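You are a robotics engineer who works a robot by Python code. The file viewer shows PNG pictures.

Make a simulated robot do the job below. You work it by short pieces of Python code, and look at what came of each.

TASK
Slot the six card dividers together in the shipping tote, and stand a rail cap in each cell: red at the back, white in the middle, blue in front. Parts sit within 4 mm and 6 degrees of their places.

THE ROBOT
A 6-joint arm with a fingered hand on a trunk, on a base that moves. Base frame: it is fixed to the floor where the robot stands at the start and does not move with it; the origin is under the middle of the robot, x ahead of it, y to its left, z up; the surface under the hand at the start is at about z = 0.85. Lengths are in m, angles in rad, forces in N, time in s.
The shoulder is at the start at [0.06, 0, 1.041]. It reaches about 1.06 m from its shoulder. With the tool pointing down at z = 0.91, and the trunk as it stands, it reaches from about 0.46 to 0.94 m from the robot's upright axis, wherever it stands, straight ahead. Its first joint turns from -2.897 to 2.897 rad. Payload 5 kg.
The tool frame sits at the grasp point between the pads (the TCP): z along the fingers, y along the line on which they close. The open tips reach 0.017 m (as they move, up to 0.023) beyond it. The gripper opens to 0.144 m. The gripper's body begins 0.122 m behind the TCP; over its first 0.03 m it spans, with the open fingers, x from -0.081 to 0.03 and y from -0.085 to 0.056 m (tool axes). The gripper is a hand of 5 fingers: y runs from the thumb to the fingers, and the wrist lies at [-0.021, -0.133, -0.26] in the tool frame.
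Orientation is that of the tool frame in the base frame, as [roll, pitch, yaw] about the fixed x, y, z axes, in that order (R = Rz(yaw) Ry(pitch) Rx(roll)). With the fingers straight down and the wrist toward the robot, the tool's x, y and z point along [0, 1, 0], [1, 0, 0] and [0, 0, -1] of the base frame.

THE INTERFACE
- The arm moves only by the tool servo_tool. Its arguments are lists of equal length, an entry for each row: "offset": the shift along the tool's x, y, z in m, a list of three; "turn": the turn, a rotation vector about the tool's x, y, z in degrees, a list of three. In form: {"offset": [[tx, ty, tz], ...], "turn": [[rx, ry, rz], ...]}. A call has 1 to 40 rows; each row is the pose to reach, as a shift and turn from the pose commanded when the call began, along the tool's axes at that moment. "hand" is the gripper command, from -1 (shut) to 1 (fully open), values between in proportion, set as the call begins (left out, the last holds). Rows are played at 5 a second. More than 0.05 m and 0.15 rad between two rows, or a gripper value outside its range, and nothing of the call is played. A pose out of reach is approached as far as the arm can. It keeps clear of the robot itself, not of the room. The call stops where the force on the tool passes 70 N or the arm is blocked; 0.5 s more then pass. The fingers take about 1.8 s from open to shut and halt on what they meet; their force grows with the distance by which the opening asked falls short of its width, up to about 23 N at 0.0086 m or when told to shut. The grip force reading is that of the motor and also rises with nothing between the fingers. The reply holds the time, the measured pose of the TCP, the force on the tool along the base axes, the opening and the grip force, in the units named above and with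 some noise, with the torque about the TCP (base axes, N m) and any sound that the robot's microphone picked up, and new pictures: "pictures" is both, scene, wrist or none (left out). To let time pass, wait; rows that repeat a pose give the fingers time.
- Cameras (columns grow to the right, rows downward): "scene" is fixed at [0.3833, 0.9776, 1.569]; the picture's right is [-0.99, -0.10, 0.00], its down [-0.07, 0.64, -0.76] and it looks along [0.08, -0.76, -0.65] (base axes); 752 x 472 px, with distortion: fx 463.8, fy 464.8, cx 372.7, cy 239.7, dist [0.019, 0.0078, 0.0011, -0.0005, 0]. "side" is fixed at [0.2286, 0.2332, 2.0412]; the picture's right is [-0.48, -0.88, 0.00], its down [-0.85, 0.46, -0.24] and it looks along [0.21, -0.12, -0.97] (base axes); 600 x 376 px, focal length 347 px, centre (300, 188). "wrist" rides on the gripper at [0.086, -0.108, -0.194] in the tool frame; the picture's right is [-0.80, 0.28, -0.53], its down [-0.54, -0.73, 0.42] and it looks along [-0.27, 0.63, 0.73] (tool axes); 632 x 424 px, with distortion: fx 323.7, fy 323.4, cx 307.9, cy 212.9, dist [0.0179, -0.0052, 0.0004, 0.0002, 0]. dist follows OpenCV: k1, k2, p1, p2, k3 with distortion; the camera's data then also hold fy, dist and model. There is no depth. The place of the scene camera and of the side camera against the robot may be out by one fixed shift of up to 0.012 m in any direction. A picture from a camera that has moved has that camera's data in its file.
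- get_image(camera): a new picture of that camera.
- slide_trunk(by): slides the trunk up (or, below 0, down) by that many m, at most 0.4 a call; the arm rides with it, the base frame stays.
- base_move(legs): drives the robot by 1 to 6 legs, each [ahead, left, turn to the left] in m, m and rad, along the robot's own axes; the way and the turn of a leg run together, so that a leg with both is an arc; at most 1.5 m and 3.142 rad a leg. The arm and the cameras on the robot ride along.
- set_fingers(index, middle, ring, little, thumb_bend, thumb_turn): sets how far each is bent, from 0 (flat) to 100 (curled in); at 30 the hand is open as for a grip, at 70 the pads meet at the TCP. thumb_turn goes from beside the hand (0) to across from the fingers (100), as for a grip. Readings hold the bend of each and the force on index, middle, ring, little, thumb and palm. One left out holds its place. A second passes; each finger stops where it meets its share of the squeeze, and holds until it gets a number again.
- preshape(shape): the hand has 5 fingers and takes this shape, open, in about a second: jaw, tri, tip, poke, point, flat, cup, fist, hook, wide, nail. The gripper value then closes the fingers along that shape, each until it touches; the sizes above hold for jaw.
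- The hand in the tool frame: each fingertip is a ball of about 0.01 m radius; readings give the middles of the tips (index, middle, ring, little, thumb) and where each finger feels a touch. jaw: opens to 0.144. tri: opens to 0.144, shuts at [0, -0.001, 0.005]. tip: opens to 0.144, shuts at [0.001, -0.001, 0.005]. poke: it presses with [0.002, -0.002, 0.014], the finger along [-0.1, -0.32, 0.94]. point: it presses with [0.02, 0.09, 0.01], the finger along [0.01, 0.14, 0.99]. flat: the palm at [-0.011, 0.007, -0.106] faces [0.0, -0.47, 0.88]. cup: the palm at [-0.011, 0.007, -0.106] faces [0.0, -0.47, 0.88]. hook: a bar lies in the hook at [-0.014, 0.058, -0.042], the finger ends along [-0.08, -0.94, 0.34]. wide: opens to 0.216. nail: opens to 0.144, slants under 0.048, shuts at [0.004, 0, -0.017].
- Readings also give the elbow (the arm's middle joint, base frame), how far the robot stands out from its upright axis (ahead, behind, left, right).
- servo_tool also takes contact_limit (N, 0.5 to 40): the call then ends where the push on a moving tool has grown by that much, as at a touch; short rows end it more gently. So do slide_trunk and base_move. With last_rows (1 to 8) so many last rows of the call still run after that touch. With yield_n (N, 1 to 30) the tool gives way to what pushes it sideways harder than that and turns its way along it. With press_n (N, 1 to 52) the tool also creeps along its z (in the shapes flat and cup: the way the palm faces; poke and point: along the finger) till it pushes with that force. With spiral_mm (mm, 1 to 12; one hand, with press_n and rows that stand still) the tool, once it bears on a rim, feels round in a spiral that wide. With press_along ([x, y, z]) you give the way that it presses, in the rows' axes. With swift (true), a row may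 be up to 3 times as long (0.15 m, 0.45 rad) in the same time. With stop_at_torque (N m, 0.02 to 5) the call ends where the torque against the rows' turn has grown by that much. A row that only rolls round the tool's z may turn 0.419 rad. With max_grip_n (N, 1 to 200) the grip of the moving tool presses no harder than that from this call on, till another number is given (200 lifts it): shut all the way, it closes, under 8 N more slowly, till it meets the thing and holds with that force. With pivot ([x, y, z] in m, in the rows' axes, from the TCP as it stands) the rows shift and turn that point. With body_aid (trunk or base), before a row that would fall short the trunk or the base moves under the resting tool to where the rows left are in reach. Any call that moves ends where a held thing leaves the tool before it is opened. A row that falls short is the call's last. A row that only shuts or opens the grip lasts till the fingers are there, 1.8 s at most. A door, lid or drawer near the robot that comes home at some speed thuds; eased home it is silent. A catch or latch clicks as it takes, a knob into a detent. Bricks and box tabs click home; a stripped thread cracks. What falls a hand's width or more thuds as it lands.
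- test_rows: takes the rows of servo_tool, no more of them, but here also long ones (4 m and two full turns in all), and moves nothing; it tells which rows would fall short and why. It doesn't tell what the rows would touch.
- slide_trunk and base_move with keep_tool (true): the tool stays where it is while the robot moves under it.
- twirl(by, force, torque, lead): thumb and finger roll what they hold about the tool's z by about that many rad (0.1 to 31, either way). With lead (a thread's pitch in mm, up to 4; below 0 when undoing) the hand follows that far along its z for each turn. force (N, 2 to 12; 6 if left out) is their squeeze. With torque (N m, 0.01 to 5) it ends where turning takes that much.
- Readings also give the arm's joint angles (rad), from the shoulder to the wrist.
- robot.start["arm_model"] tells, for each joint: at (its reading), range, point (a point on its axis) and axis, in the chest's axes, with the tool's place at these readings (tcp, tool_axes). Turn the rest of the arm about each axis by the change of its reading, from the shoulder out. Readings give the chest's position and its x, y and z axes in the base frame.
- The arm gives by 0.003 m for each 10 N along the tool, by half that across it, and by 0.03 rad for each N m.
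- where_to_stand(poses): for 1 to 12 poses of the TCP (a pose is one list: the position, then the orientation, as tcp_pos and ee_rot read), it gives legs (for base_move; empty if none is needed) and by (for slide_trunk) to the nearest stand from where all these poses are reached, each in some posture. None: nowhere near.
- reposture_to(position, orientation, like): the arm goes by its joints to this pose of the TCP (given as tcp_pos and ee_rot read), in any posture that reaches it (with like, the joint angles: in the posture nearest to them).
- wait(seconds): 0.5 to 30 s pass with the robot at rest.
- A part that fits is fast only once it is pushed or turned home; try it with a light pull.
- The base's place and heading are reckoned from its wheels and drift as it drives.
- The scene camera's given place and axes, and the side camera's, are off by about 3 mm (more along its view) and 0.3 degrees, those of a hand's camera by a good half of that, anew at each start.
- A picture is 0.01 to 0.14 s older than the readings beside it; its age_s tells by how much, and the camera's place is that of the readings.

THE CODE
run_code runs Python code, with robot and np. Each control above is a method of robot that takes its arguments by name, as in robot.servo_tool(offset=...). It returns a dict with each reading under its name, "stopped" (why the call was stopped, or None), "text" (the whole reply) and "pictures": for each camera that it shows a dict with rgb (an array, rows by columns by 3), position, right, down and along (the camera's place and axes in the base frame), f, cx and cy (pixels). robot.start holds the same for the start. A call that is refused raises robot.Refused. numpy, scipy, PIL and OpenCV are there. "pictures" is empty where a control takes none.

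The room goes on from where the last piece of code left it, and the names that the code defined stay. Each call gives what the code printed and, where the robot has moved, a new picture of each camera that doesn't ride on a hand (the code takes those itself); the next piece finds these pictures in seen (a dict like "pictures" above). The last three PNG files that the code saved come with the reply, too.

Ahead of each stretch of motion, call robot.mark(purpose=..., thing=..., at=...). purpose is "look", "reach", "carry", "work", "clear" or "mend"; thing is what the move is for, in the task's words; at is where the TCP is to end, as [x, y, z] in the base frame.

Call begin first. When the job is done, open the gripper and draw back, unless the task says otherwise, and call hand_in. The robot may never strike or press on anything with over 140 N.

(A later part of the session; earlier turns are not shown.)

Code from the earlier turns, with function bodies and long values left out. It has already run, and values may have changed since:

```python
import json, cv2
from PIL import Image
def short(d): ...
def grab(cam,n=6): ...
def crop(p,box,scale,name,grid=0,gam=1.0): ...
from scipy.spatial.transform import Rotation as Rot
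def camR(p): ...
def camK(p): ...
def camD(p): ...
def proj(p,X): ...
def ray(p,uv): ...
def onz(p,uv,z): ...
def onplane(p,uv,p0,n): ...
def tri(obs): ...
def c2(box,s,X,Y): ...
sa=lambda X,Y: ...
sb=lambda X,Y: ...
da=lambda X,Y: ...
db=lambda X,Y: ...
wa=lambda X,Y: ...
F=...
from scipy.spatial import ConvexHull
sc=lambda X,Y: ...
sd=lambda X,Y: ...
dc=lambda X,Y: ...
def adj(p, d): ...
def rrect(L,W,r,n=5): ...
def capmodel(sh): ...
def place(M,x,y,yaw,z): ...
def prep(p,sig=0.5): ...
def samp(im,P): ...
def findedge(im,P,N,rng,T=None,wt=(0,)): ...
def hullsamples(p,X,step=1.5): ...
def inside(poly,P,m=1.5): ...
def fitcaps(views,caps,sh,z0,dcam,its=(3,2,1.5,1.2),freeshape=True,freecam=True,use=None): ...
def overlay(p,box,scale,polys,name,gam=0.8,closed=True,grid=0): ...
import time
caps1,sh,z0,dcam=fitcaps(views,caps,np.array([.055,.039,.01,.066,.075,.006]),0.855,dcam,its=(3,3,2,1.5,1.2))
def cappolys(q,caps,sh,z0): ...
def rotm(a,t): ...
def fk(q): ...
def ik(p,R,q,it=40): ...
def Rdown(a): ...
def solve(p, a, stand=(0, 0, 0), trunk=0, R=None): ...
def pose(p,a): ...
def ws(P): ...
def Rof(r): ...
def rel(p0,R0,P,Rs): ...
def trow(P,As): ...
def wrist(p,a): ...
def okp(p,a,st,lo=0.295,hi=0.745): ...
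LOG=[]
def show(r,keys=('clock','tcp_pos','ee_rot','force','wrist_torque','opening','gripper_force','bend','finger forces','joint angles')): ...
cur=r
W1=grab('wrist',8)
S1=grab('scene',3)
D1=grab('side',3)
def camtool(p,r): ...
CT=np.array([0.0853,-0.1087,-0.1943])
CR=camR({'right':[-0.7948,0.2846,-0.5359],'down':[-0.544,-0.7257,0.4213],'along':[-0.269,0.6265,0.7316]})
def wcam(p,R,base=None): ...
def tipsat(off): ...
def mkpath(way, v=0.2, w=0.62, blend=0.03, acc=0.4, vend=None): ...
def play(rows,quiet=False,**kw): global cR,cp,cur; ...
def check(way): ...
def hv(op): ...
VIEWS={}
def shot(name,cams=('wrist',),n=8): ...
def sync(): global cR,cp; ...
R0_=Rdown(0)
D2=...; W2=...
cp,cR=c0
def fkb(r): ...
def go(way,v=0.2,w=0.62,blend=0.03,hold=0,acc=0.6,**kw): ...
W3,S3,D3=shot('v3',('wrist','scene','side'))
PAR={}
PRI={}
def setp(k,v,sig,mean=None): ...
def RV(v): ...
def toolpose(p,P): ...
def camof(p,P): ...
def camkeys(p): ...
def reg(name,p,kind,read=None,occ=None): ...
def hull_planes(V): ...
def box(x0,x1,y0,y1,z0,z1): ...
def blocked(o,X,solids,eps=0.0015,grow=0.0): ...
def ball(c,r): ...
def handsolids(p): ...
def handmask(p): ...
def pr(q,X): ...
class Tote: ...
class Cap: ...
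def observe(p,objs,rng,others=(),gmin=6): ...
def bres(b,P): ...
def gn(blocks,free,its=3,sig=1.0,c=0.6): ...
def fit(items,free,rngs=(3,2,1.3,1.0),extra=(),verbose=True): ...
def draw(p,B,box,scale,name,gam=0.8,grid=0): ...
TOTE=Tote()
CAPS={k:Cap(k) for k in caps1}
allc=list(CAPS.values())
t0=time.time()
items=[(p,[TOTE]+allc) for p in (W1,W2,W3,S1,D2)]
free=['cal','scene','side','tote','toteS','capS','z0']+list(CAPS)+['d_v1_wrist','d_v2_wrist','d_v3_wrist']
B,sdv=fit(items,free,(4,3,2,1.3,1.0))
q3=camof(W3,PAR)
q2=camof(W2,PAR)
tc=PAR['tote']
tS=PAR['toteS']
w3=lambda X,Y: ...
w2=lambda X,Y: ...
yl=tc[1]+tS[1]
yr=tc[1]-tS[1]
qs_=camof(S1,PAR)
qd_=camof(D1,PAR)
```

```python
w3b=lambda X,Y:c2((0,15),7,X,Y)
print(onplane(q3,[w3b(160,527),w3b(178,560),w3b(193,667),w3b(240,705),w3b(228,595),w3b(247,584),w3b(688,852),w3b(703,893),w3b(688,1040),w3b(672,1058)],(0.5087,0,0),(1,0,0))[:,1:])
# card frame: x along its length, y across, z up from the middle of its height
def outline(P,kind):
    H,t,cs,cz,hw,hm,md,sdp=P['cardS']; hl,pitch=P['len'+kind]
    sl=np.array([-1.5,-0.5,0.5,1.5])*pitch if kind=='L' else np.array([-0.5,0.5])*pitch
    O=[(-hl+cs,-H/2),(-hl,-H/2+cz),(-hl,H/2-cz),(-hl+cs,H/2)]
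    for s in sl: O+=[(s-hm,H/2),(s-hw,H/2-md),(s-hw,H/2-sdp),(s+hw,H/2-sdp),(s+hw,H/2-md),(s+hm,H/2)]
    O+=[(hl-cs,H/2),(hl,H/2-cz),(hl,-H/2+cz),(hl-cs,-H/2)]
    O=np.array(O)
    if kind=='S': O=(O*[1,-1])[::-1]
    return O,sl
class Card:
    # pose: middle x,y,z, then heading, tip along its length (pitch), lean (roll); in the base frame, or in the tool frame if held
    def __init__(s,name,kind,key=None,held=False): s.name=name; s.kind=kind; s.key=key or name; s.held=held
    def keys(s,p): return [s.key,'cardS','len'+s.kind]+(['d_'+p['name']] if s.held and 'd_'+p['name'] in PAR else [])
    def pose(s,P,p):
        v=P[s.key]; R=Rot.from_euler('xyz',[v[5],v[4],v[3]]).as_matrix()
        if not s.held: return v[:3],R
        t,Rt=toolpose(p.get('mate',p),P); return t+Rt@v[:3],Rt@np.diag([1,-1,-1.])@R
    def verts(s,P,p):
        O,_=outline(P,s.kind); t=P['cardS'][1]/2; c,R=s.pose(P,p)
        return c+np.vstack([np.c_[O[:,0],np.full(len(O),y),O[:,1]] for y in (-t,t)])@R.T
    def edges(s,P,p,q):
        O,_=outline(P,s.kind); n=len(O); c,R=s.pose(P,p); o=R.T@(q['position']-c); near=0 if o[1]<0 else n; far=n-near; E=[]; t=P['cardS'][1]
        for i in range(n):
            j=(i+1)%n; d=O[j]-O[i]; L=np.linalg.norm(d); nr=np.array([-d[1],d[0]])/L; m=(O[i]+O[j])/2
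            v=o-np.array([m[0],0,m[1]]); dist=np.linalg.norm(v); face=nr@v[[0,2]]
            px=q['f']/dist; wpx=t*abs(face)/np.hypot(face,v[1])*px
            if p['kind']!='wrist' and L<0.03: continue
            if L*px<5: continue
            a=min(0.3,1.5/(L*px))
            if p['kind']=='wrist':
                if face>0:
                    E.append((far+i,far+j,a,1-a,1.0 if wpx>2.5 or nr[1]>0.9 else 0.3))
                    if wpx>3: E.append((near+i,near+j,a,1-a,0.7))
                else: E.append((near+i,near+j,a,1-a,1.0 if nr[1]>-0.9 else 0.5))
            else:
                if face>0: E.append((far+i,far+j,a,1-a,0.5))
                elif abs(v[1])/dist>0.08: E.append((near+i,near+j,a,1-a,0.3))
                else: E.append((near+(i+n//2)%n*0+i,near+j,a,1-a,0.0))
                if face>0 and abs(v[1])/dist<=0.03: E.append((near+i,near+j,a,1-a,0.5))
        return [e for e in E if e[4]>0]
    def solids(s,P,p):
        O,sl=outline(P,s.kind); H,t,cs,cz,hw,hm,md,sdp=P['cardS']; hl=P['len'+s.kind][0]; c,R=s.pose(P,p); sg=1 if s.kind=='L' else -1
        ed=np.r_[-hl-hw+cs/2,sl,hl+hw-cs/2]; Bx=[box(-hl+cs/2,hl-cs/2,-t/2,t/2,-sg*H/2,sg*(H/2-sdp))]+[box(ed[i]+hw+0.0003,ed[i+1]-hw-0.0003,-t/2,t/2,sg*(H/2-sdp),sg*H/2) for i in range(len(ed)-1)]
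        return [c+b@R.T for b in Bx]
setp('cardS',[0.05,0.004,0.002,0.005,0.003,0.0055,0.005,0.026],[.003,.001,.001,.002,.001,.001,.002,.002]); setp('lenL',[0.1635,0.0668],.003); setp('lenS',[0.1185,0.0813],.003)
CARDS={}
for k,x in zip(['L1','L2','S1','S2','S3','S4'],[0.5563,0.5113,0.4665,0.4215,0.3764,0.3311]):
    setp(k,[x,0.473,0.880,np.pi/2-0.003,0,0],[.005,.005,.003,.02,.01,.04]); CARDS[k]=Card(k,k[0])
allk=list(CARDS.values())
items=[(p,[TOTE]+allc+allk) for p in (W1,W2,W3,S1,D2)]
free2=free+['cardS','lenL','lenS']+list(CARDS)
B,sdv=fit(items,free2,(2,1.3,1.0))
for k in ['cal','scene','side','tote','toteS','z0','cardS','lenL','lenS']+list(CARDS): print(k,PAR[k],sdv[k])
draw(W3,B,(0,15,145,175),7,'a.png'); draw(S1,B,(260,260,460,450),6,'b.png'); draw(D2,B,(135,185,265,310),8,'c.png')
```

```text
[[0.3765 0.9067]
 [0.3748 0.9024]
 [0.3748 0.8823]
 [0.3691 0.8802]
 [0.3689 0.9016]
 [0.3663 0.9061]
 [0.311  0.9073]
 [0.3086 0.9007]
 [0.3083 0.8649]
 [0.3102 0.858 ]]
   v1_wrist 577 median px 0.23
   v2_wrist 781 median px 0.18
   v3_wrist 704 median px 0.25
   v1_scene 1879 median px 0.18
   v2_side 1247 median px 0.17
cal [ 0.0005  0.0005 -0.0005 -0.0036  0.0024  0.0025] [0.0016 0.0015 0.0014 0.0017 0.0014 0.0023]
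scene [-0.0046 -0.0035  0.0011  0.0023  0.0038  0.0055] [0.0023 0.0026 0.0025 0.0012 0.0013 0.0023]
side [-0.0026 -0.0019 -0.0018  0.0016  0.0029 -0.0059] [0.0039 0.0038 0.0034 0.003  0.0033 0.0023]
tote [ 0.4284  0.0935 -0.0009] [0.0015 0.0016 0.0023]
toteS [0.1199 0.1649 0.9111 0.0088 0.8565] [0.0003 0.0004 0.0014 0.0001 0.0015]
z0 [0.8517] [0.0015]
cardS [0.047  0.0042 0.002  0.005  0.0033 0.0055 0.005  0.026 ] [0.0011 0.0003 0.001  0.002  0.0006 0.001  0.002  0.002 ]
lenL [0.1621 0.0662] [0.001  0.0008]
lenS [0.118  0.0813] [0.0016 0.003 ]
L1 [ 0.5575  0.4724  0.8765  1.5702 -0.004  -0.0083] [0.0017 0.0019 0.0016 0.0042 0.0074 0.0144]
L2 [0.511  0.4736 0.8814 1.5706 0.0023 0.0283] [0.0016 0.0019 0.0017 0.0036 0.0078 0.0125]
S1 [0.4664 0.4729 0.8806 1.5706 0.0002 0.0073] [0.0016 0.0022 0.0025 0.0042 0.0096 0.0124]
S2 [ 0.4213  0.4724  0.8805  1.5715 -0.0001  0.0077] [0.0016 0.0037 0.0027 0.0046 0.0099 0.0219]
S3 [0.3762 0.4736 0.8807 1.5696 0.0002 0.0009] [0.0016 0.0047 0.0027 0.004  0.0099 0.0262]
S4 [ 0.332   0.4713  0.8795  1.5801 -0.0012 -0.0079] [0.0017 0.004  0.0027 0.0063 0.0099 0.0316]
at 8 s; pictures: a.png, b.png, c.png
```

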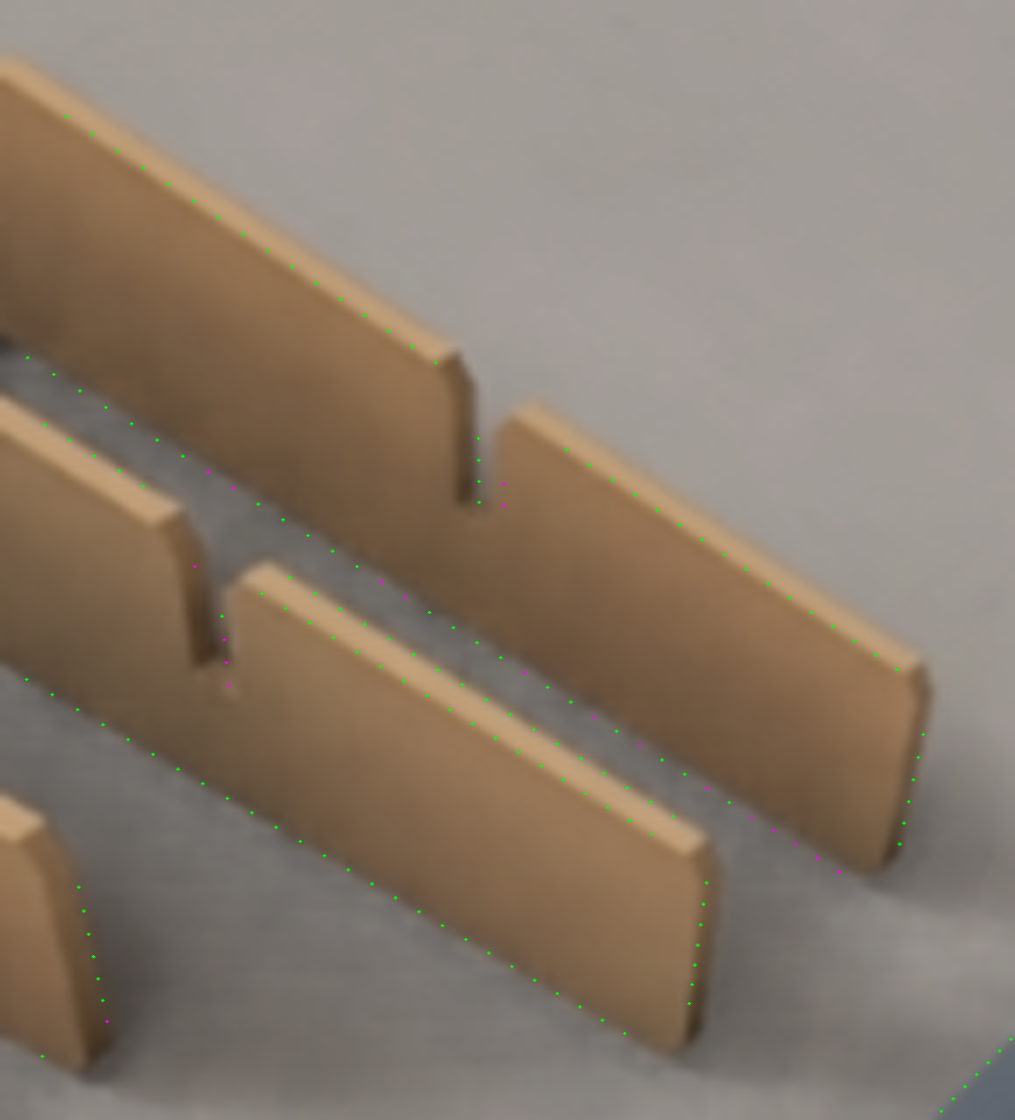

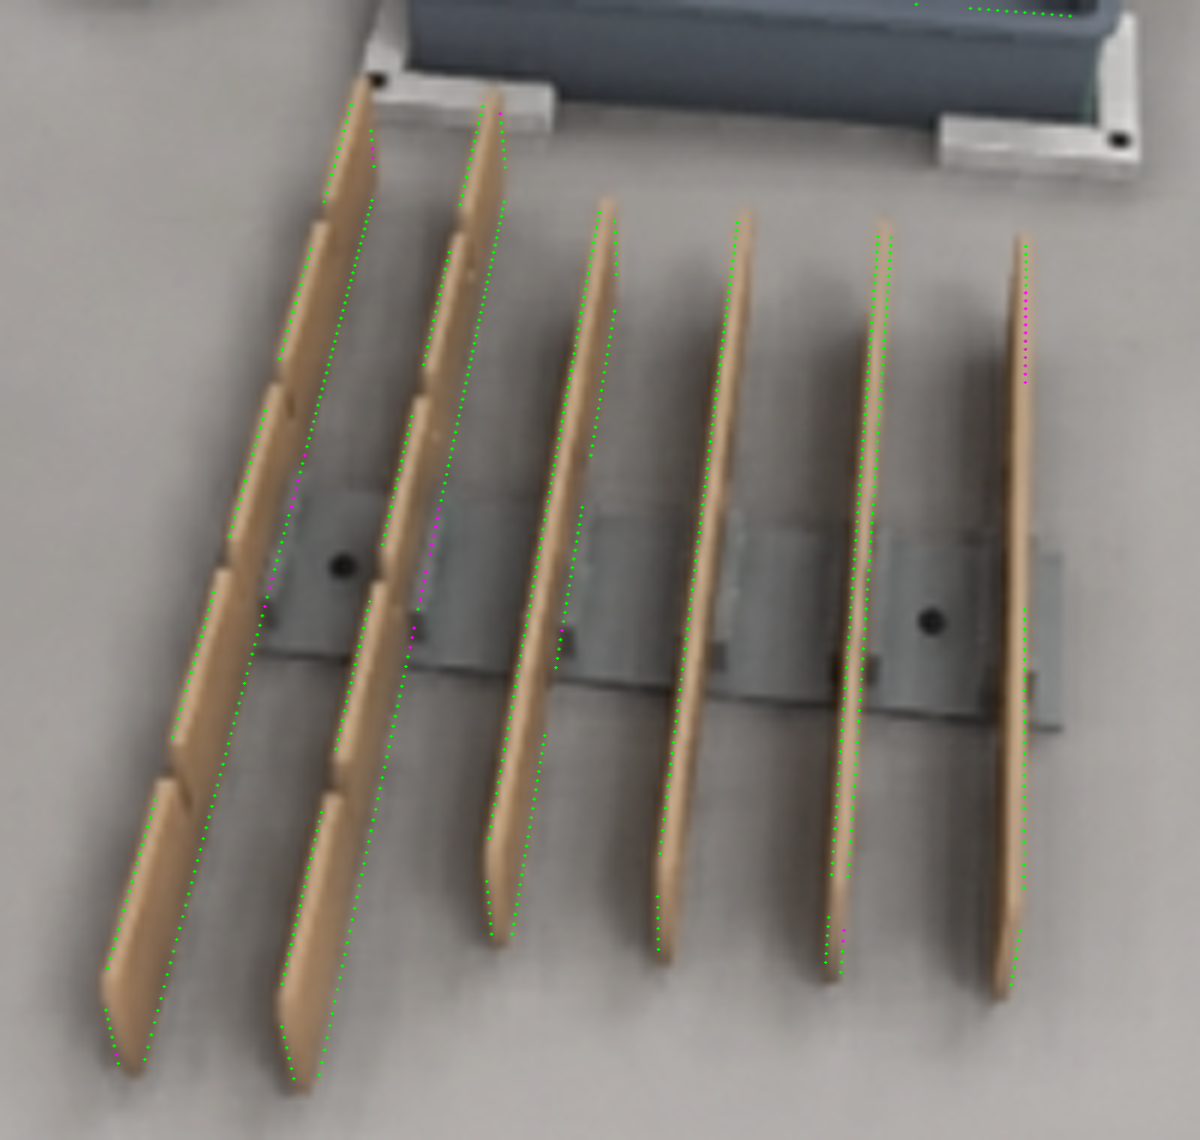

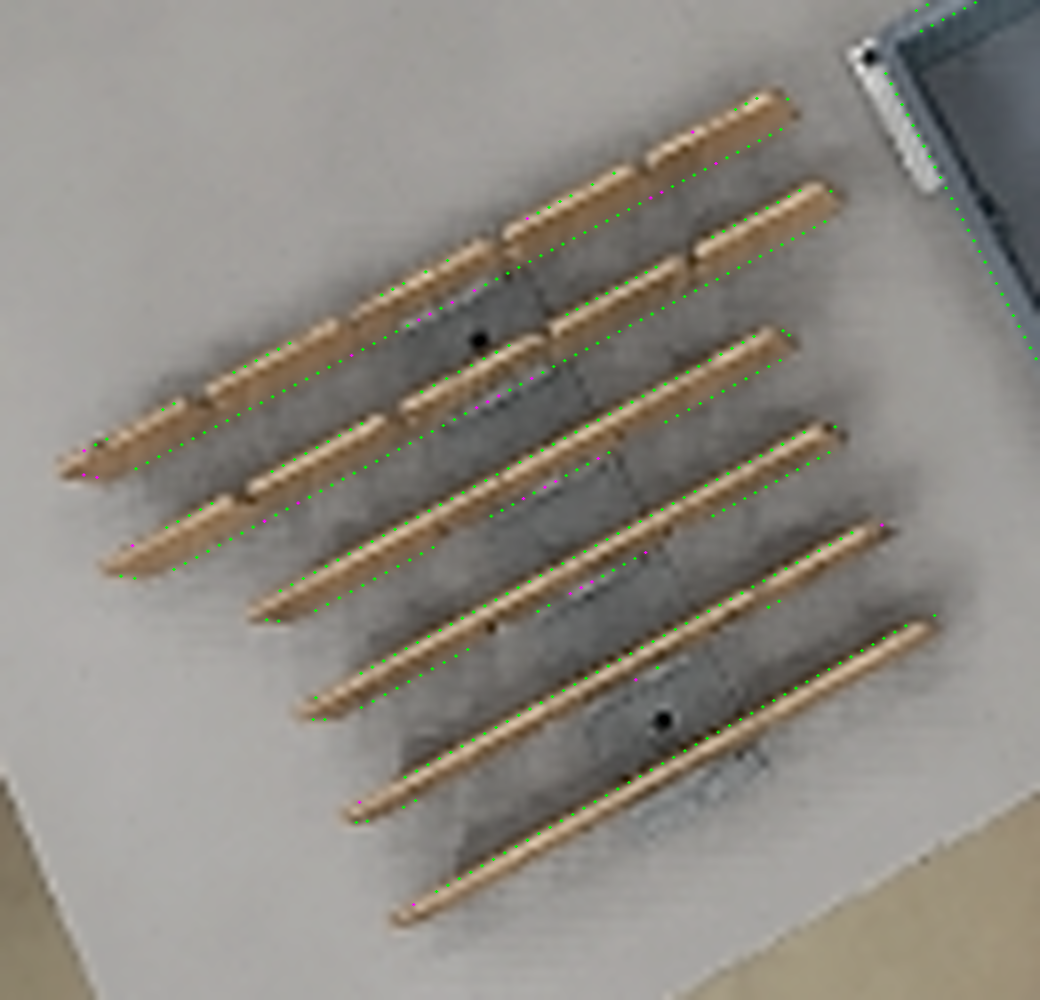

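```python
def findedge2(im,P,N,rng,Wv,wt=(0,)):
    ts=np.arange(-rng-0.75,rng+0.76,0.25); T=np.c_[-N[:,1],N[:,0]]
    V=np.mean([samp(im,P[:,None]+ts[None,:,None]*N[:,None]+w*T[:,None]) for w in wt],0)
    D=V[:,6:]-V[:,:-6]; G=np.where((np.abs(Wv).sum(1)>0)[:,None],(D*Wv[:,None]).sum(2),np.linalg.norm(D,axis=2)); t=ts[3:-3]
    i=(G*np.exp(-0.5*(t/(rng*1.2))**2)).argmax(1); k=np.arange(len(P))
    for _ in range(3):
        ii=np.clip(i,1,len(t)-2); i=np.where(G[k,ii+1]>G[k,ii],ii+1,np.where(G[k,ii-1]>G[k,ii],ii-1,ii))
    ok=(i>0)&(i<len(t)-1); ii=np.clip(i,1,len(t)-2)
    a,b,c=G[k,ii-1],G[k,ii],G[k,ii+1]; dd=np.clip(0.5*(a-c)/(a-2*b+c-1e-9),-1,1)
    return t[ii]+0.25*dd,b*ok
def observe(p,objs,rng,others=(),gmin=6):
    q=camof(p,PAR); im=prep(p); H_,W_=im.shape[:2]; out=[]; o=q['position']; wr=p['kind']=='wrist'
    sol={ob:[hull_planes(V) for V in ob.solids(PAR,p)] for ob in list(objs)+list(others)}
    if 'hs' not in p: p['hs']=handmask(p) if wr else handsolids(p)
    step=3.0 if wr else 1.5
    for ob in objs:
        V=ob.verts(PAR,p); I=[];J=[];T=[];Wg=[];Wv=[];Ov=[]; carry=0.0
        for e in ob.edges(PAR,p,q):
            i,j,a,b,wg=e[:5]; dz=(V[[i,j]]-o)@q['along']
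            if dz.max()<0.05: continue
            L=np.linalg.norm(np.cross(V[j]-V[i],((V[i]+V[j])/2-o)/np.linalg.norm((V[i]+V[j])/2-o)))*(b-a)*q['f']/max(dz.mean(),0.1)/(step if len(e)==5 else step*0.7)+carry
            n=int(L+0.5); carry=L-n
            for t in (np.arange(n)+0.5)/max(n,1): I.append(i);J.append(j);T.append(a+(b-a)*t);Wg.append(wg);Wv.append(e[5] if len(e)>5 else (0,0,0));Ov.append(e[6] if len(e)>5 else (0,0,0))
        if not I: continue
        I,J,T,Wg,Wv,Ov=map(np.array,(I,J,T,Wg,Wv,Ov)); X=V[I]*(1-T[:,None])+V[J]*T[:,None]
        Xc=(X-o)@q['along']; ok=Xc>0.05; ok&=np.linalg.norm(X-o,axis=1)<1.7*Xc
        U=pr(q,X); d=V[J]-V[I]; Tn=pr(q,X+1e-4*d/np.linalg.norm(d,axis=1)[:,None])-U; Tn/=np.linalg.norm(Tn,axis=1)[:,None]+1e-12; N=np.c_[Tn[:,1],-Tn[:,0]]
        N*=np.where(((pr(q,X+1e-4*Ov)-U)*N).sum(1)<0,-1,1)[:,None]
        ok&=(U[:,0]>3)&(U[:,0]<W_-4)&(U[:,1]>3)&(U[:,1]<H_-4)
        if not ok.any(): continue
        if wr: Ui=np.clip(U.round().astype(int),0,[W_-1,H_-1]); ok&=~p['hs'][Ui[:,1],Ui[:,0]]
        else: ok&=~blocked(o,X,p['hs'])
        for o2,S in sol.items():
            if o2 is ob:
                if not isinstance(ob,Cap): ok&=~blocked(o,X,S,0.002)
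            else: ok&=~blocked(o,X,S,0.003,0.0015 if wr else 0.003)
        if ok.sum()<2: continue
        I,J,T,Wg,U,N,Wv=[a[ok] for a in (I,J,T,Wg,U,N,Wv)]
        t,g=findedge2(im,U,N,rng*(1.5 if wr else 1),Wv.astype(float),wt=(-1,0,1) if wr else (0,)); ok=g>gmin
        if ok.sum()<2: continue
        out.append(dict(p=p,ob=ob,I=I[ok],J=J[ok],T=T[ok][:,None],N=N[ok],Q=(U+t[:,None]*N)[ok],w=(Wg*np.minimum(1,g/25))[ok]))
    return out
def cardedges(s,P,p,q):
    O,_=outline(P,s.kind); n=len(O); c,R=s.pose(P,p); o=R.T@(q['position']-c); near=0 if o[1]<0 else n; far=n-near; E=[]; t=P['cardS'][1]; wr=p['kind']=='wrist'
    SIL=(-1,0,1); TOPF=(-1.3,0,0.3); CRE=(1,0.5,0); sy=np.sign(o[1])
    for i in range(n):
        j=(i+1)%n; d=O[j]-O[i]; L=np.linalg.norm(d); nr=np.array([-d[1],d[0]])/L; m=(O[i]+O[j])/2
        v=o-np.array([m[0],0,m[1]]); dist=np.linalg.norm(v); face=nr@v[[0,2]]; px=q['f']/dist; wpx=t*abs(face)/np.hypot(face,v[1])*px
        if (not wr and L<0.03) or L*px<5: continue
        a=min(0.3,1.5/(L*px)); n3=np.array([nr[0],0,nr[1]]); top=nr[1]>0.9
        if face>0:
            E.append((far+i,far+j,a,1-a,(1.0 if top else 0.5)*(1 if wr else 0.5),TOPF if top else SIL,R@(n3*abs(v[1])-np.array([0,sy,0])*face)/dist))
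            if top and abs(v[1])/dist*0.05*px<1.0: E.append((near+i,near+j,a,1-a,0.5,TOPF,R@np.array([0,sy,0])))
            elif top and wpx>(2.2 if wr else 1.5): E.append((near+i,near+j,a,1-a,0.8 if wr else 0.25,CRE,R@(n3*abs(v[1])-np.array([0,sy,0])*face)/dist))
        elif abs(v[1])/dist*0.05*px>2.0: E.append((near+i,near+j,a,1-a,0.7 if wr else 0.2,SIL,R@(n3*abs(v[1])-np.array([0,sy,0])*face)/dist))
    return E
Card.edges=cardedges
setp('cardS',[0.05,0.004,0.0023,0.0065,0.0029,0.0051,0.0045,0.026],[.002,.0005,.0005,.001,.0005,.0005,.001,.001]); setp('lenL',[0.1637,0.0668],.002)
for k,x in zip(['L1','L2','S1','S2','S3','S4'],[0.5563,0.5113,0.4665,0.4215,0.3764,0.3311]):
    setp(k,[x,0.4725,0.881,np.pi/2,0,0],[.005,.005,.003,.02,.003,.03])
B,sdv=fit(items,free2,(2,1.3,1.0))
for k in ['tote','cardS','lenL','lenS']+list(CARDS): print(k,PAR[k])
x,y=PAR['L1'][:2]
robot.mark(purpose='reach',thing='long card divider',at=[float(x+0.001),float(y),0.898])
go([((x,y-0.06,0.965),R0_),((x+0.001,y,0.935),R0_)],blend=0.05,hold=1,hand=hv(0.012)); print(cur['fingertips'])
def shot(name,cams=('wrist','scene','side'),n=8):
    out=[]
    for c in cams:
        p=grab(c,n if c=='wrist' else 3); p['cp']=cp.copy(); p['cR']=cR.copy(); reg(name+'_'+c,p,c,cur); out.append(p)
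        if c!='wrist' and cams[0]=='wrist': p['mate']=out[0]
    return out[0] if len(out)==1 else out
W4,S4,D4=shot('v4')
crop(W4,(0,0,632,424),2,'w.png',50); crop(S4,(250,220,460,450),5,'a.png',10)
```

```text
v1_wrist 566 median px 0.22
   v2_wrist 752 median px 0.17
   v3_wrist 820 median px 0.18
   v1_scene 2662 median px 0.14
   v2_side 1428 median px 0.13
tote [ 0.4285  0.093  -0.0006]
cardS [0.0496 0.0043 0.0023 0.0065 0.003  0.0051 0.0045 0.026 ]
lenL [0.1629 0.0667]
lenS [0.1185 0.0813]
L1 [ 0.5565  0.4727  0.8806  1.5706 -0.0001 -0.0104]
L2 [ 0.5115  0.4726  0.8808  1.5706 -0.0002 -0.008 ]
S1 [ 0.4666  0.4729  0.8809  1.571  -0.0001 -0.0133]
S2 [ 0.4217  0.473   0.8814  1.5717 -0.     -0.0151]
S3 [0.3762 0.4727 0.8812 1.5699 0.     0.0022]
S4 [0.331  0.4728 0.8813 1.568  0.0001 0.0027]
stopped: None | clock=11.0 tcp_pos=[0.5577, 0.4737, 0.9345] ee_rot=[-3.141, 0.001, 1.573] force=[0.0, 0.4, -1.0] wrist_torque=[-0.01, 0.01, 0.01] opening=0.0112 gripper_force=0.1 bend=[66.0, 67.0, 95.0, 96.0, 67.0, 100.0] finger forces=[0.1, 0.0, 0.1, 0.0, 0.1, 0.0] joint angles=[-0.775, 0.895, 0.0, 0.853, -0.845, 1.136, 0.679]
    {"joints allow a turn about the tool's z of": [0.349, -1.396]}
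   cmd [0.5575 0.4727 0.935 ] meas-cmd mm [ 0.2  1.  -0.5] rot [-0.001   0.0006  0.0022]
[[0.0134, 0.0162, 0.0067], [-0.0119, 0.0157, 0.0061], [-0.0354, -0.0102, -0.0783], [-0.051, -0.0114, -0.0874], [0.0003, -0.017, 0.0034]]
at 11 s; pictures: scene, side, w.png, a.png
```

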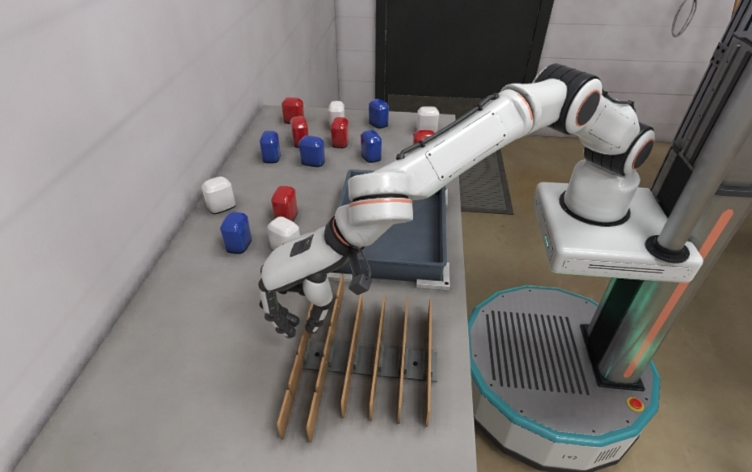

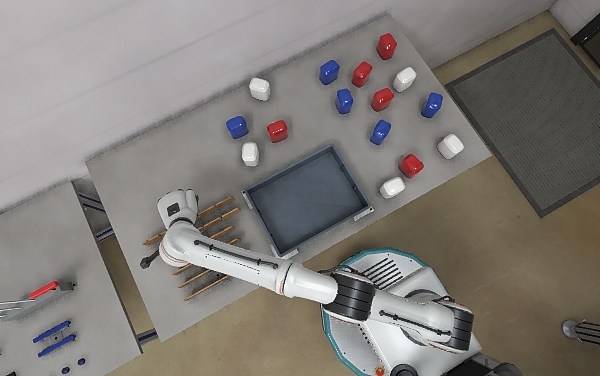

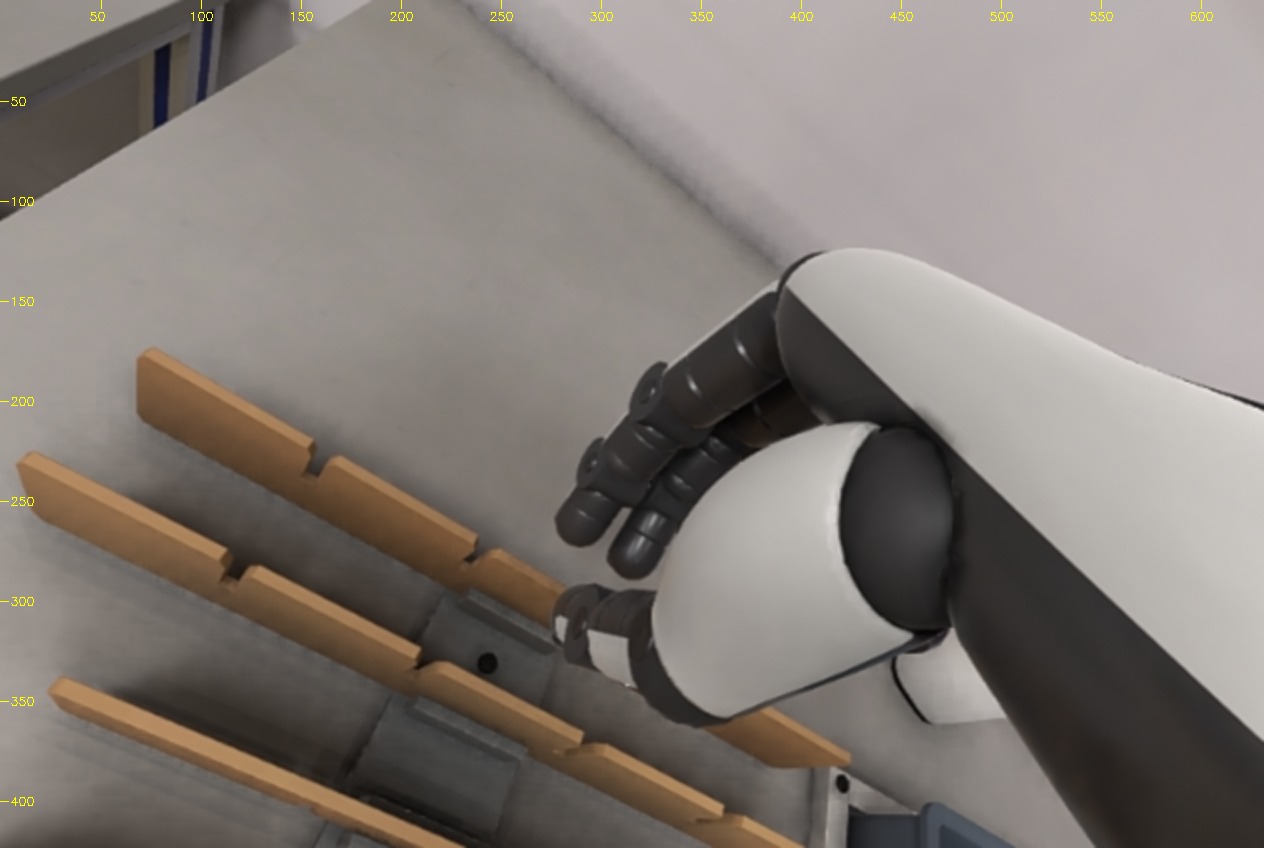

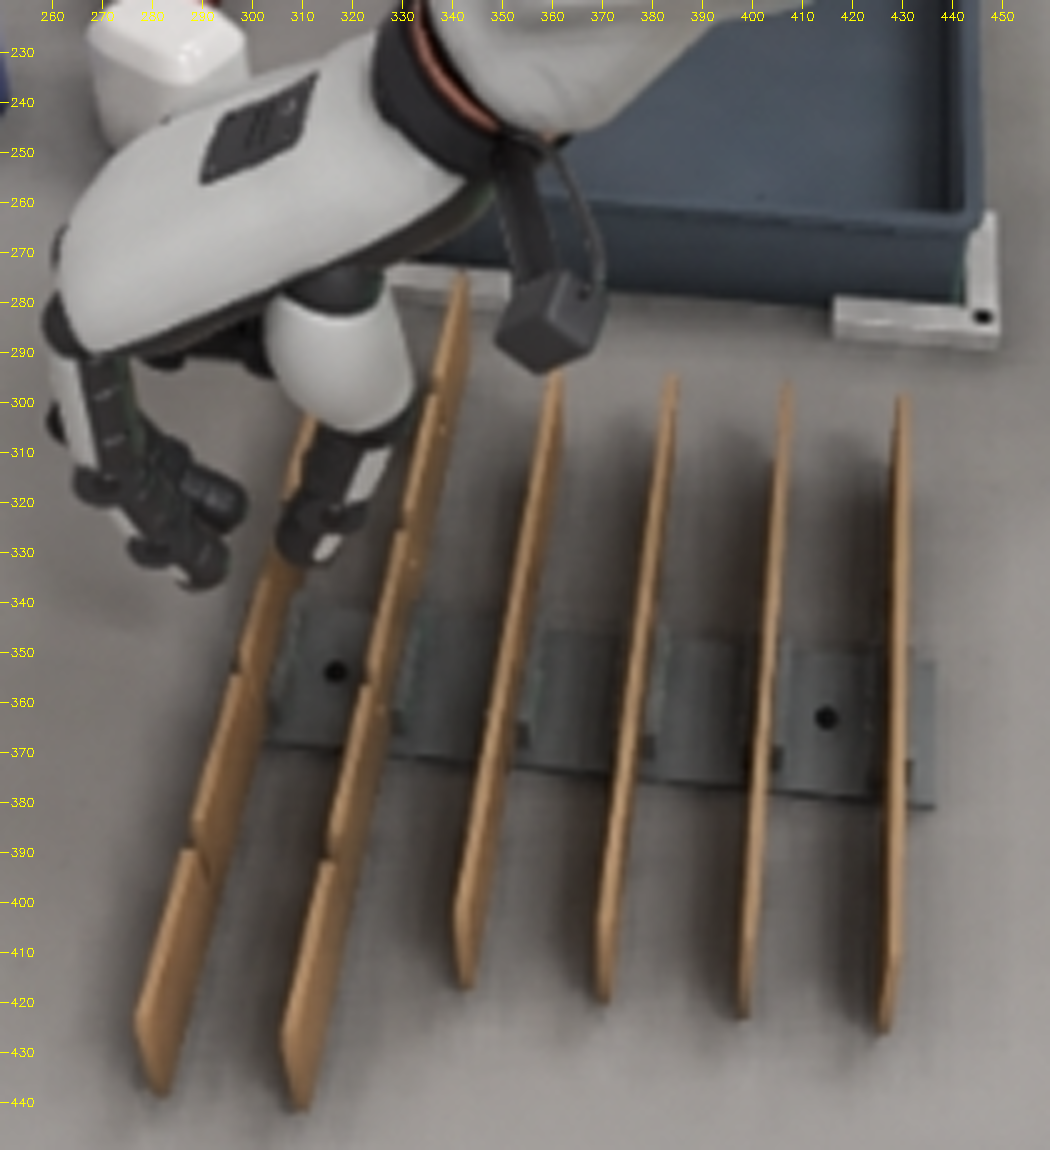

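```python
class Tips:
    name='tips'
    def keys(s,p): return ['tipR','t_'+p['name']]
    def verts(s,P,p):
        t,R=toolpose(p,P); c=P['cal']; o=CT+c[:3]; V=[]
        for k in (0,1):
            T=np.array(p['read']['fingertips'][k])+P['t_'+p['name']][3*k:3*k+3]; d=T-o; L=np.linalg.norm(d); d/=L
            e1=CR[0]-d*(d@CR[0]); e1/=np.linalg.norm(e1); e2=np.cross(d,e1); r=P['tipR'][0]
            a=np.radians(np.linspace(45,185,15))[:,None]
            V.append(T-d*r*r/L+r*np.sqrt(1-r*r/L/L)*(np.cos(a)*e1+np.sin(a)*e2))
        return t+np.vstack(V)@R.T
    def edges(s,P,p,q): return [(i,i+1,0,1,1.0) for i in range(14)]+[(15+i,16+i,0,1,1.0) for i in range(2,14)]
    def solids(s,P,p): return []
TIPS=Tips(); setp('tipR',[0.0097],0.001)
def tipblocks(p,rng):
    if 't_'+p['name'] not in PAR: setp('t_'+p['name'],np.zeros(6),0.0006)
    hs=p.get('hs'); p['hs']=np.zeros((424,632),bool); b=observe(p,[TIPS],rng); p['hs']=hs if hs is not None else handmask(p); return b
WV=[W1,W2,W3,W4]
items=[(p,[TOTE]+allc+allk) for p in WV+[S1,D2]]
for rng in (3,2,1.3):
    TB=[b for p in WV for b in tipblocks(p,rng)]
    free2=['cal','scene','side','tote','toteS','capS','z0','cardS','lenL','lenS','tipR']+list(CAPS)+list(CARDS)+['d_'+p['name'] for p in WV]+['t_'+p['name'] for p in WV]
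    B,sdv=fit(items,free2,(rng,),extra=TB,verbose=rng<1.5)
for k in free2:
    if k not in CAPS: print(k,PAR[k],sdv[k][:3])
draw(W4,B+TB,(0,150,450,424),3,'a.png')
for p in WV:
    t,R=toolpose(p,PAR); f=fkb(p['read']); print(p['name'],'fit-read',(t-p['tp'])*1000,'fit-cmd',(t-p['cp'])*1000,'fit-fk',(t-f[0])*1000, 'rot-cmd',Rot.from_matrix(R@p['cR'].T).as_rotvec())
```

```text
v1_wrist 572 median px 0.24
   v2_wrist 781 median px 0.19
   v3_wrist 832 median px 0.16
   v4_wrist 1077 median px 0.07
   v1_scene 2694 median px 0.17
   v2_side 1460 median px 0.13
cal [ 0.001   0.0007  0.0005 -0.0043  0.0024  0.0018] [0.0006 0.0008 0.001 ]
scene [-0.0039 -0.0032  0.0003  0.0021  0.0044  0.0055] [0.0018 0.0019 0.0019]
side [-0.0023 -0.0024 -0.0025  0.0023  0.003  -0.0051] [0.0037 0.0035 0.0028]
tote [ 0.4287  0.0941 -0.0002] [0.0009 0.0007 0.0017]
toteS [0.1198 0.1648 0.9108 0.0088 0.8562] [0.0002 0.0003 0.0011]
capS [0.0662 0.0479 0.0151 0.0651 0.0754 0.0072] [0.0003 0.0003 0.0005]
z0 [0.8522] [0.0012]
cardS [0.0494 0.0041 0.0022 0.0064 0.0029 0.0051 0.0045 0.0261] [0.0006 0.     0.0005]
lenL [0.1639 0.0671] [0.0004 0.0003]
lenS [0.119  0.0814] [0.0006 0.0023]
tipR [0.0097] [0.0004]
L1 [ 0.5568  0.4749  0.8798  1.571  -0.0005 -0.0053] [0.0011 0.0009 0.0011]
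L2 [ 0.5117  0.4748  0.88    1.5708 -0.0004 -0.003 ] [0.001  0.0009 0.0012]
S1 [ 0.4668  0.4746  0.8804  1.5712 -0.0001 -0.0053] [0.001  0.001  0.0019]
S2 [ 0.4219  0.4732  0.8813  1.5716 -0.     -0.0143] [0.0011 0.0043 0.0027]
S3 [ 0.3766  0.4727  0.8811  1.5695  0.     -0.0031] [0.0012 0.0048 0.0026]
S4 [0.3312 0.4731 0.8814 1.568  0.0001 0.0038] [0.0012 0.0044 0.0025]
d_v1_wrist [ 0.0005 -0.0001  0.0006 -0.0004 -0.0013  0.0003] [0.0007 0.0008 0.0008]
d_v2_wrist [-0.0004 -0.0002 -0.0001 -0.0009  0.0001 -0.0008] [0.0006 0.0006 0.0006]
d_v3_wrist [-0.      0.0005  0.0002  0.001  -0.0001  0.0001] [0.0006 0.0006 0.0006]
d_v4_wrist [-0.     -0.0005 -0.0004  0.0008  0.0001 -0.0001] [0.0008 0.0008 0.0007]
t_v1_wrist [-0.0001  0.0004 -0.0004  0.0003  0.0001  0.0001] [0.0005 0.0005 0.0005]
t_v2_wrist [ 0.0001  0.0006 -0.0003  0.0001  0.0001 -0.    ] [0.0004 0.0004 0.0005]
t_v3_wrist [-0.     -0.0006  0.0003  0.0002 -0.0003  0.0003] [0.0004 0.0004 0.0005]
t_v4_wrist [-0.0007 -0.0002 -0.0001 -0.0001 -0.0002  0.0001] [0.0004 0.0004 0.0005]
v1_wrist fit-read [ 0.5236 -0.0755  0.5506] fit-cmd [ 0.0607 -0.1172 -0.5151] fit-fk [ 1.4413  0.2403 -1.8538] rot-cmd [ 0.0015 -0.0006 -0.0011]
v2_wrist fit-read [-0.3973 -0.2435 -0.0675] fit-cmd [-1.0973  3.9565 -1.4675] fit-fk [ 0.5311  0.9233 -1.6907] rot-cmd [ 0.0001 -0.0005  0.0014]
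v3_wrist fit-read [-0.0223  0.4725  0.1821] fit-cmd [-0.8223  0.1725  1.1821] fit-fk [-1.1471  1.1325 -0.1884] rot-cmd [ 0.     -0.0007  0.0023]
v4_wrist fit-read [-0.0096 -0.4542 -0.3845] fit-cmd [ 0.2277  0.5186 -0.8845] fit-fk [-0.7508  0.9486 -1.6041] rot-cmd [-0.0002  0.0007  0.0021]
at 11 s; pictures: a.png
```

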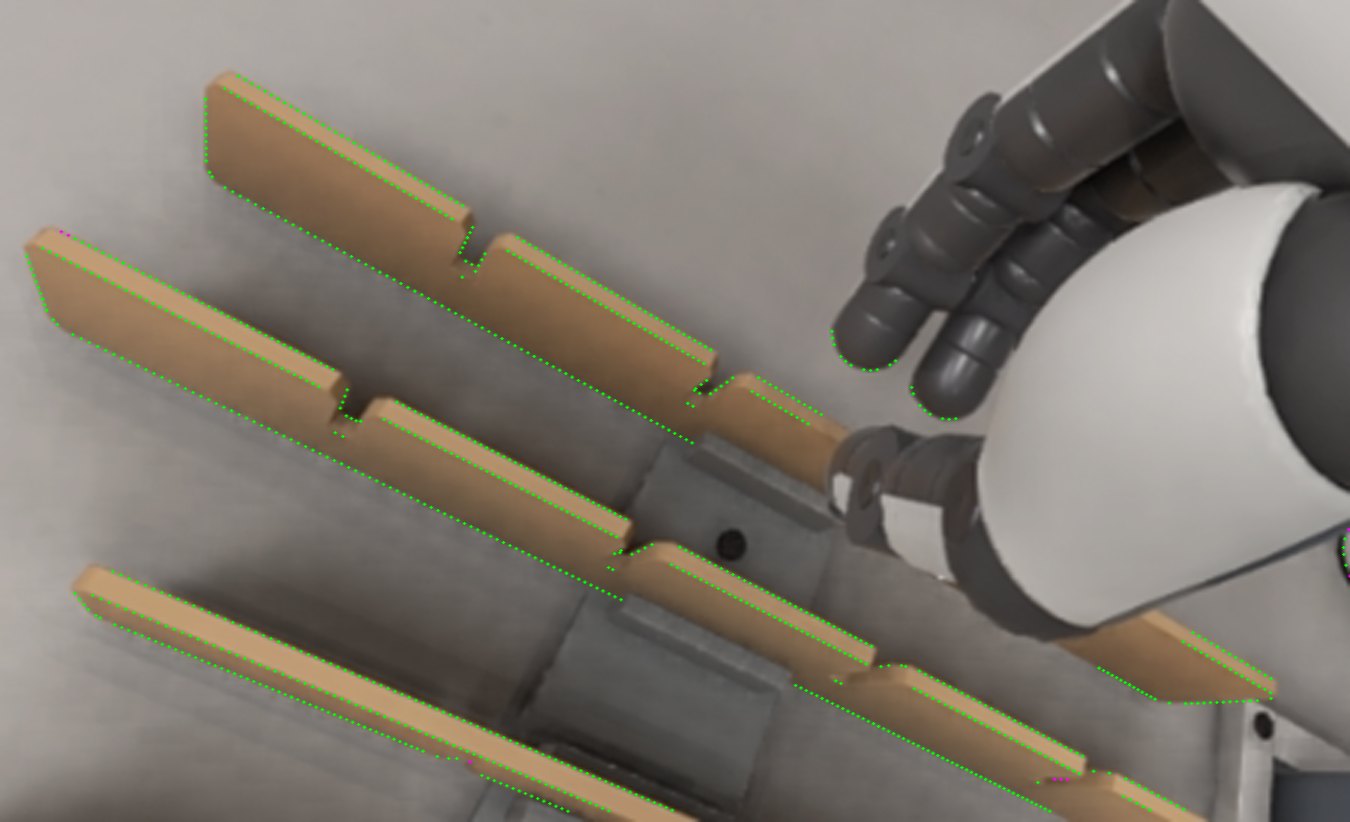

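```python
for k in ['cal','scene','side','tote','toteS','capS','z0','cardS','lenL','lenS','tipR']: print(k,PAR[k].round(5).tolist())
go([((0.5572,0.4745,0.897),R0_)],v=0.05,acc=0.3,contact_limit=6)
if not cur['stopped']:
    play([(cp,cR)],hand=-1,max_grip_n=12); print(cur['text'])
    W5,S5,D5=shot('v5'); crop(W5,(0,100,470,424),2.8,'w.png',50)
```

```text
cal [0.00102, 0.00072, 0.0005, -0.00429, 0.00236, 0.00184]
scene [-0.00394, -0.00317, 0.00029, 0.00206, 0.00435, 0.00552]
side [-0.00231, -0.00243, -0.00252, 0.00234, 0.003, -0.00512]
tote [0.42866, 0.09406, -0.00018]
toteS [0.11985, 0.16483, 0.91077, 0.00883, 0.85615]
capS [0.0662, 0.04794, 0.01515, 0.06508, 0.07544, 0.00721]
z0 [0.85222]
cardS [0.04944, 0.00408, 0.00224, 0.00641, 0.0029, 0.00509, 0.00448, 0.02614]
lenL [0.16385, 0.06713]
lenS [0.11899, 0.08145]
tipR [0.00974]
stopped: None | clock=13.1 tcp_pos=[0.5564, 0.4726, 0.8984] ee_rot=[3.141, -0.001, 1.572] force=[0.0, 0.2, -0.3] wrist_torque=[0.0, 0.0, 0.03] opening=0.0112 gripper_force=0.1 bend=[66.0, 67.0, 95.0, 96.0, 67.0, 100.0] finger forces=[0.0, 0.0, 0.0, 0.0, 0.0, 0.0] joint angles=[-0.777, 0.916, 0.0, 0.911, -0.85, 1.058, 0.757]
    {"joints allow a turn about the tool's z of": [0.349, -1.396]}
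   cmd [0.5572 0.4745 0.897 ] meas-cmd mm [-0.8 -1.9  1.4] rot [ 0.001  -0.0006  0.0012]
stopped: None | clock=14.8 tcp_pos=[0.5566, 0.4735, 0.8984] ee_rot=[3.141, 0.001, 1.573] force=[0.3, -0.4, -0.9] wrist_torque=[-0.03, -0.03, -0.03] opening=0.0032 gripper_force=12.6 bend=[70.0, 70.0, 100.0, 100.0, 69.0, 100.0] finger forces=[4.9, 4.8, 0.0, 0.1, 9.5, 0.0] joint angles=[-0.777, 0.916, 0.0, 0.909, -0.85, 1.061, 0.752]
    {'mean force': [0.36, 0.16, -0.02], 'touch': [[0.0126, 0.0016, 0.0054], [-0.0132, 0.0022, 0.0059], None, None, [-0.0015, -0.0017, 0.0029]], "joints allow a turn about the tool's z of": [0.349, -1.396]}
   cmd [0.5572 0.4745 0.897 ] meas-cmd mm [-0.6 -1.   1.4] rot [-0.001  -0.0006  0.0022]
clock: 14.8
tcp_pos: [0.5566, 0.4735, 0.8984]
ee_rot: [3.141, 0.001, 1.573]
force: [0.3, -0.4, -0.9]
mean force: [0.36, 0.16, -0.02]
wrist_torque: [-0.03, -0.03, -0.03]
opening: 0.0032
gripper_force: 12.6
shape: tri
bend: [70.0, 70.0, 100.0, 100.0, 69.0, 100.0]
finger forces: [4.9, 4.8, 0.0, 0.1, 9.5, 0.0]
fingertips: [[0.0126, 0.0105, 0.0046], [-0.0136, 0.0097, 0.0046], [-0.0346, -0.0094, -0.0895], [-0.0508, -0.0091, -0.0984], [-0.0002, -0.0113, 0.0029]]
touch: [[0.0126, 0.0016, 0.0054], [-0.0132, 0.0022, 0.0059], -, -, [-0.0015, -0.0017, 0.0029]]
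joint angles: [-0.777, 0.916, 0.0, 0.909, -0.85, 1.061, 0.752]
elbow: [0.1329, 0.1645, 1.2238]
joints allow a turn about the tool's z of: [0.349, -1.396]
trunk travel left (down, up): [-0.45, 0.14]
robot x, y, heading: [-0.1453, -0.0549, 0.002]
stands out: [0.771, 0.319, 0.627, 0.319]
chest position: [-0.1418, -0.0488, 1.0401]
chest axes: [[1.0, 0.0027, -0.0013], [-0.0027, 1.0, -0.002], [0.0013, 0.002, 1.0]]
at 15 s; pictures: scene, side, w.png
```

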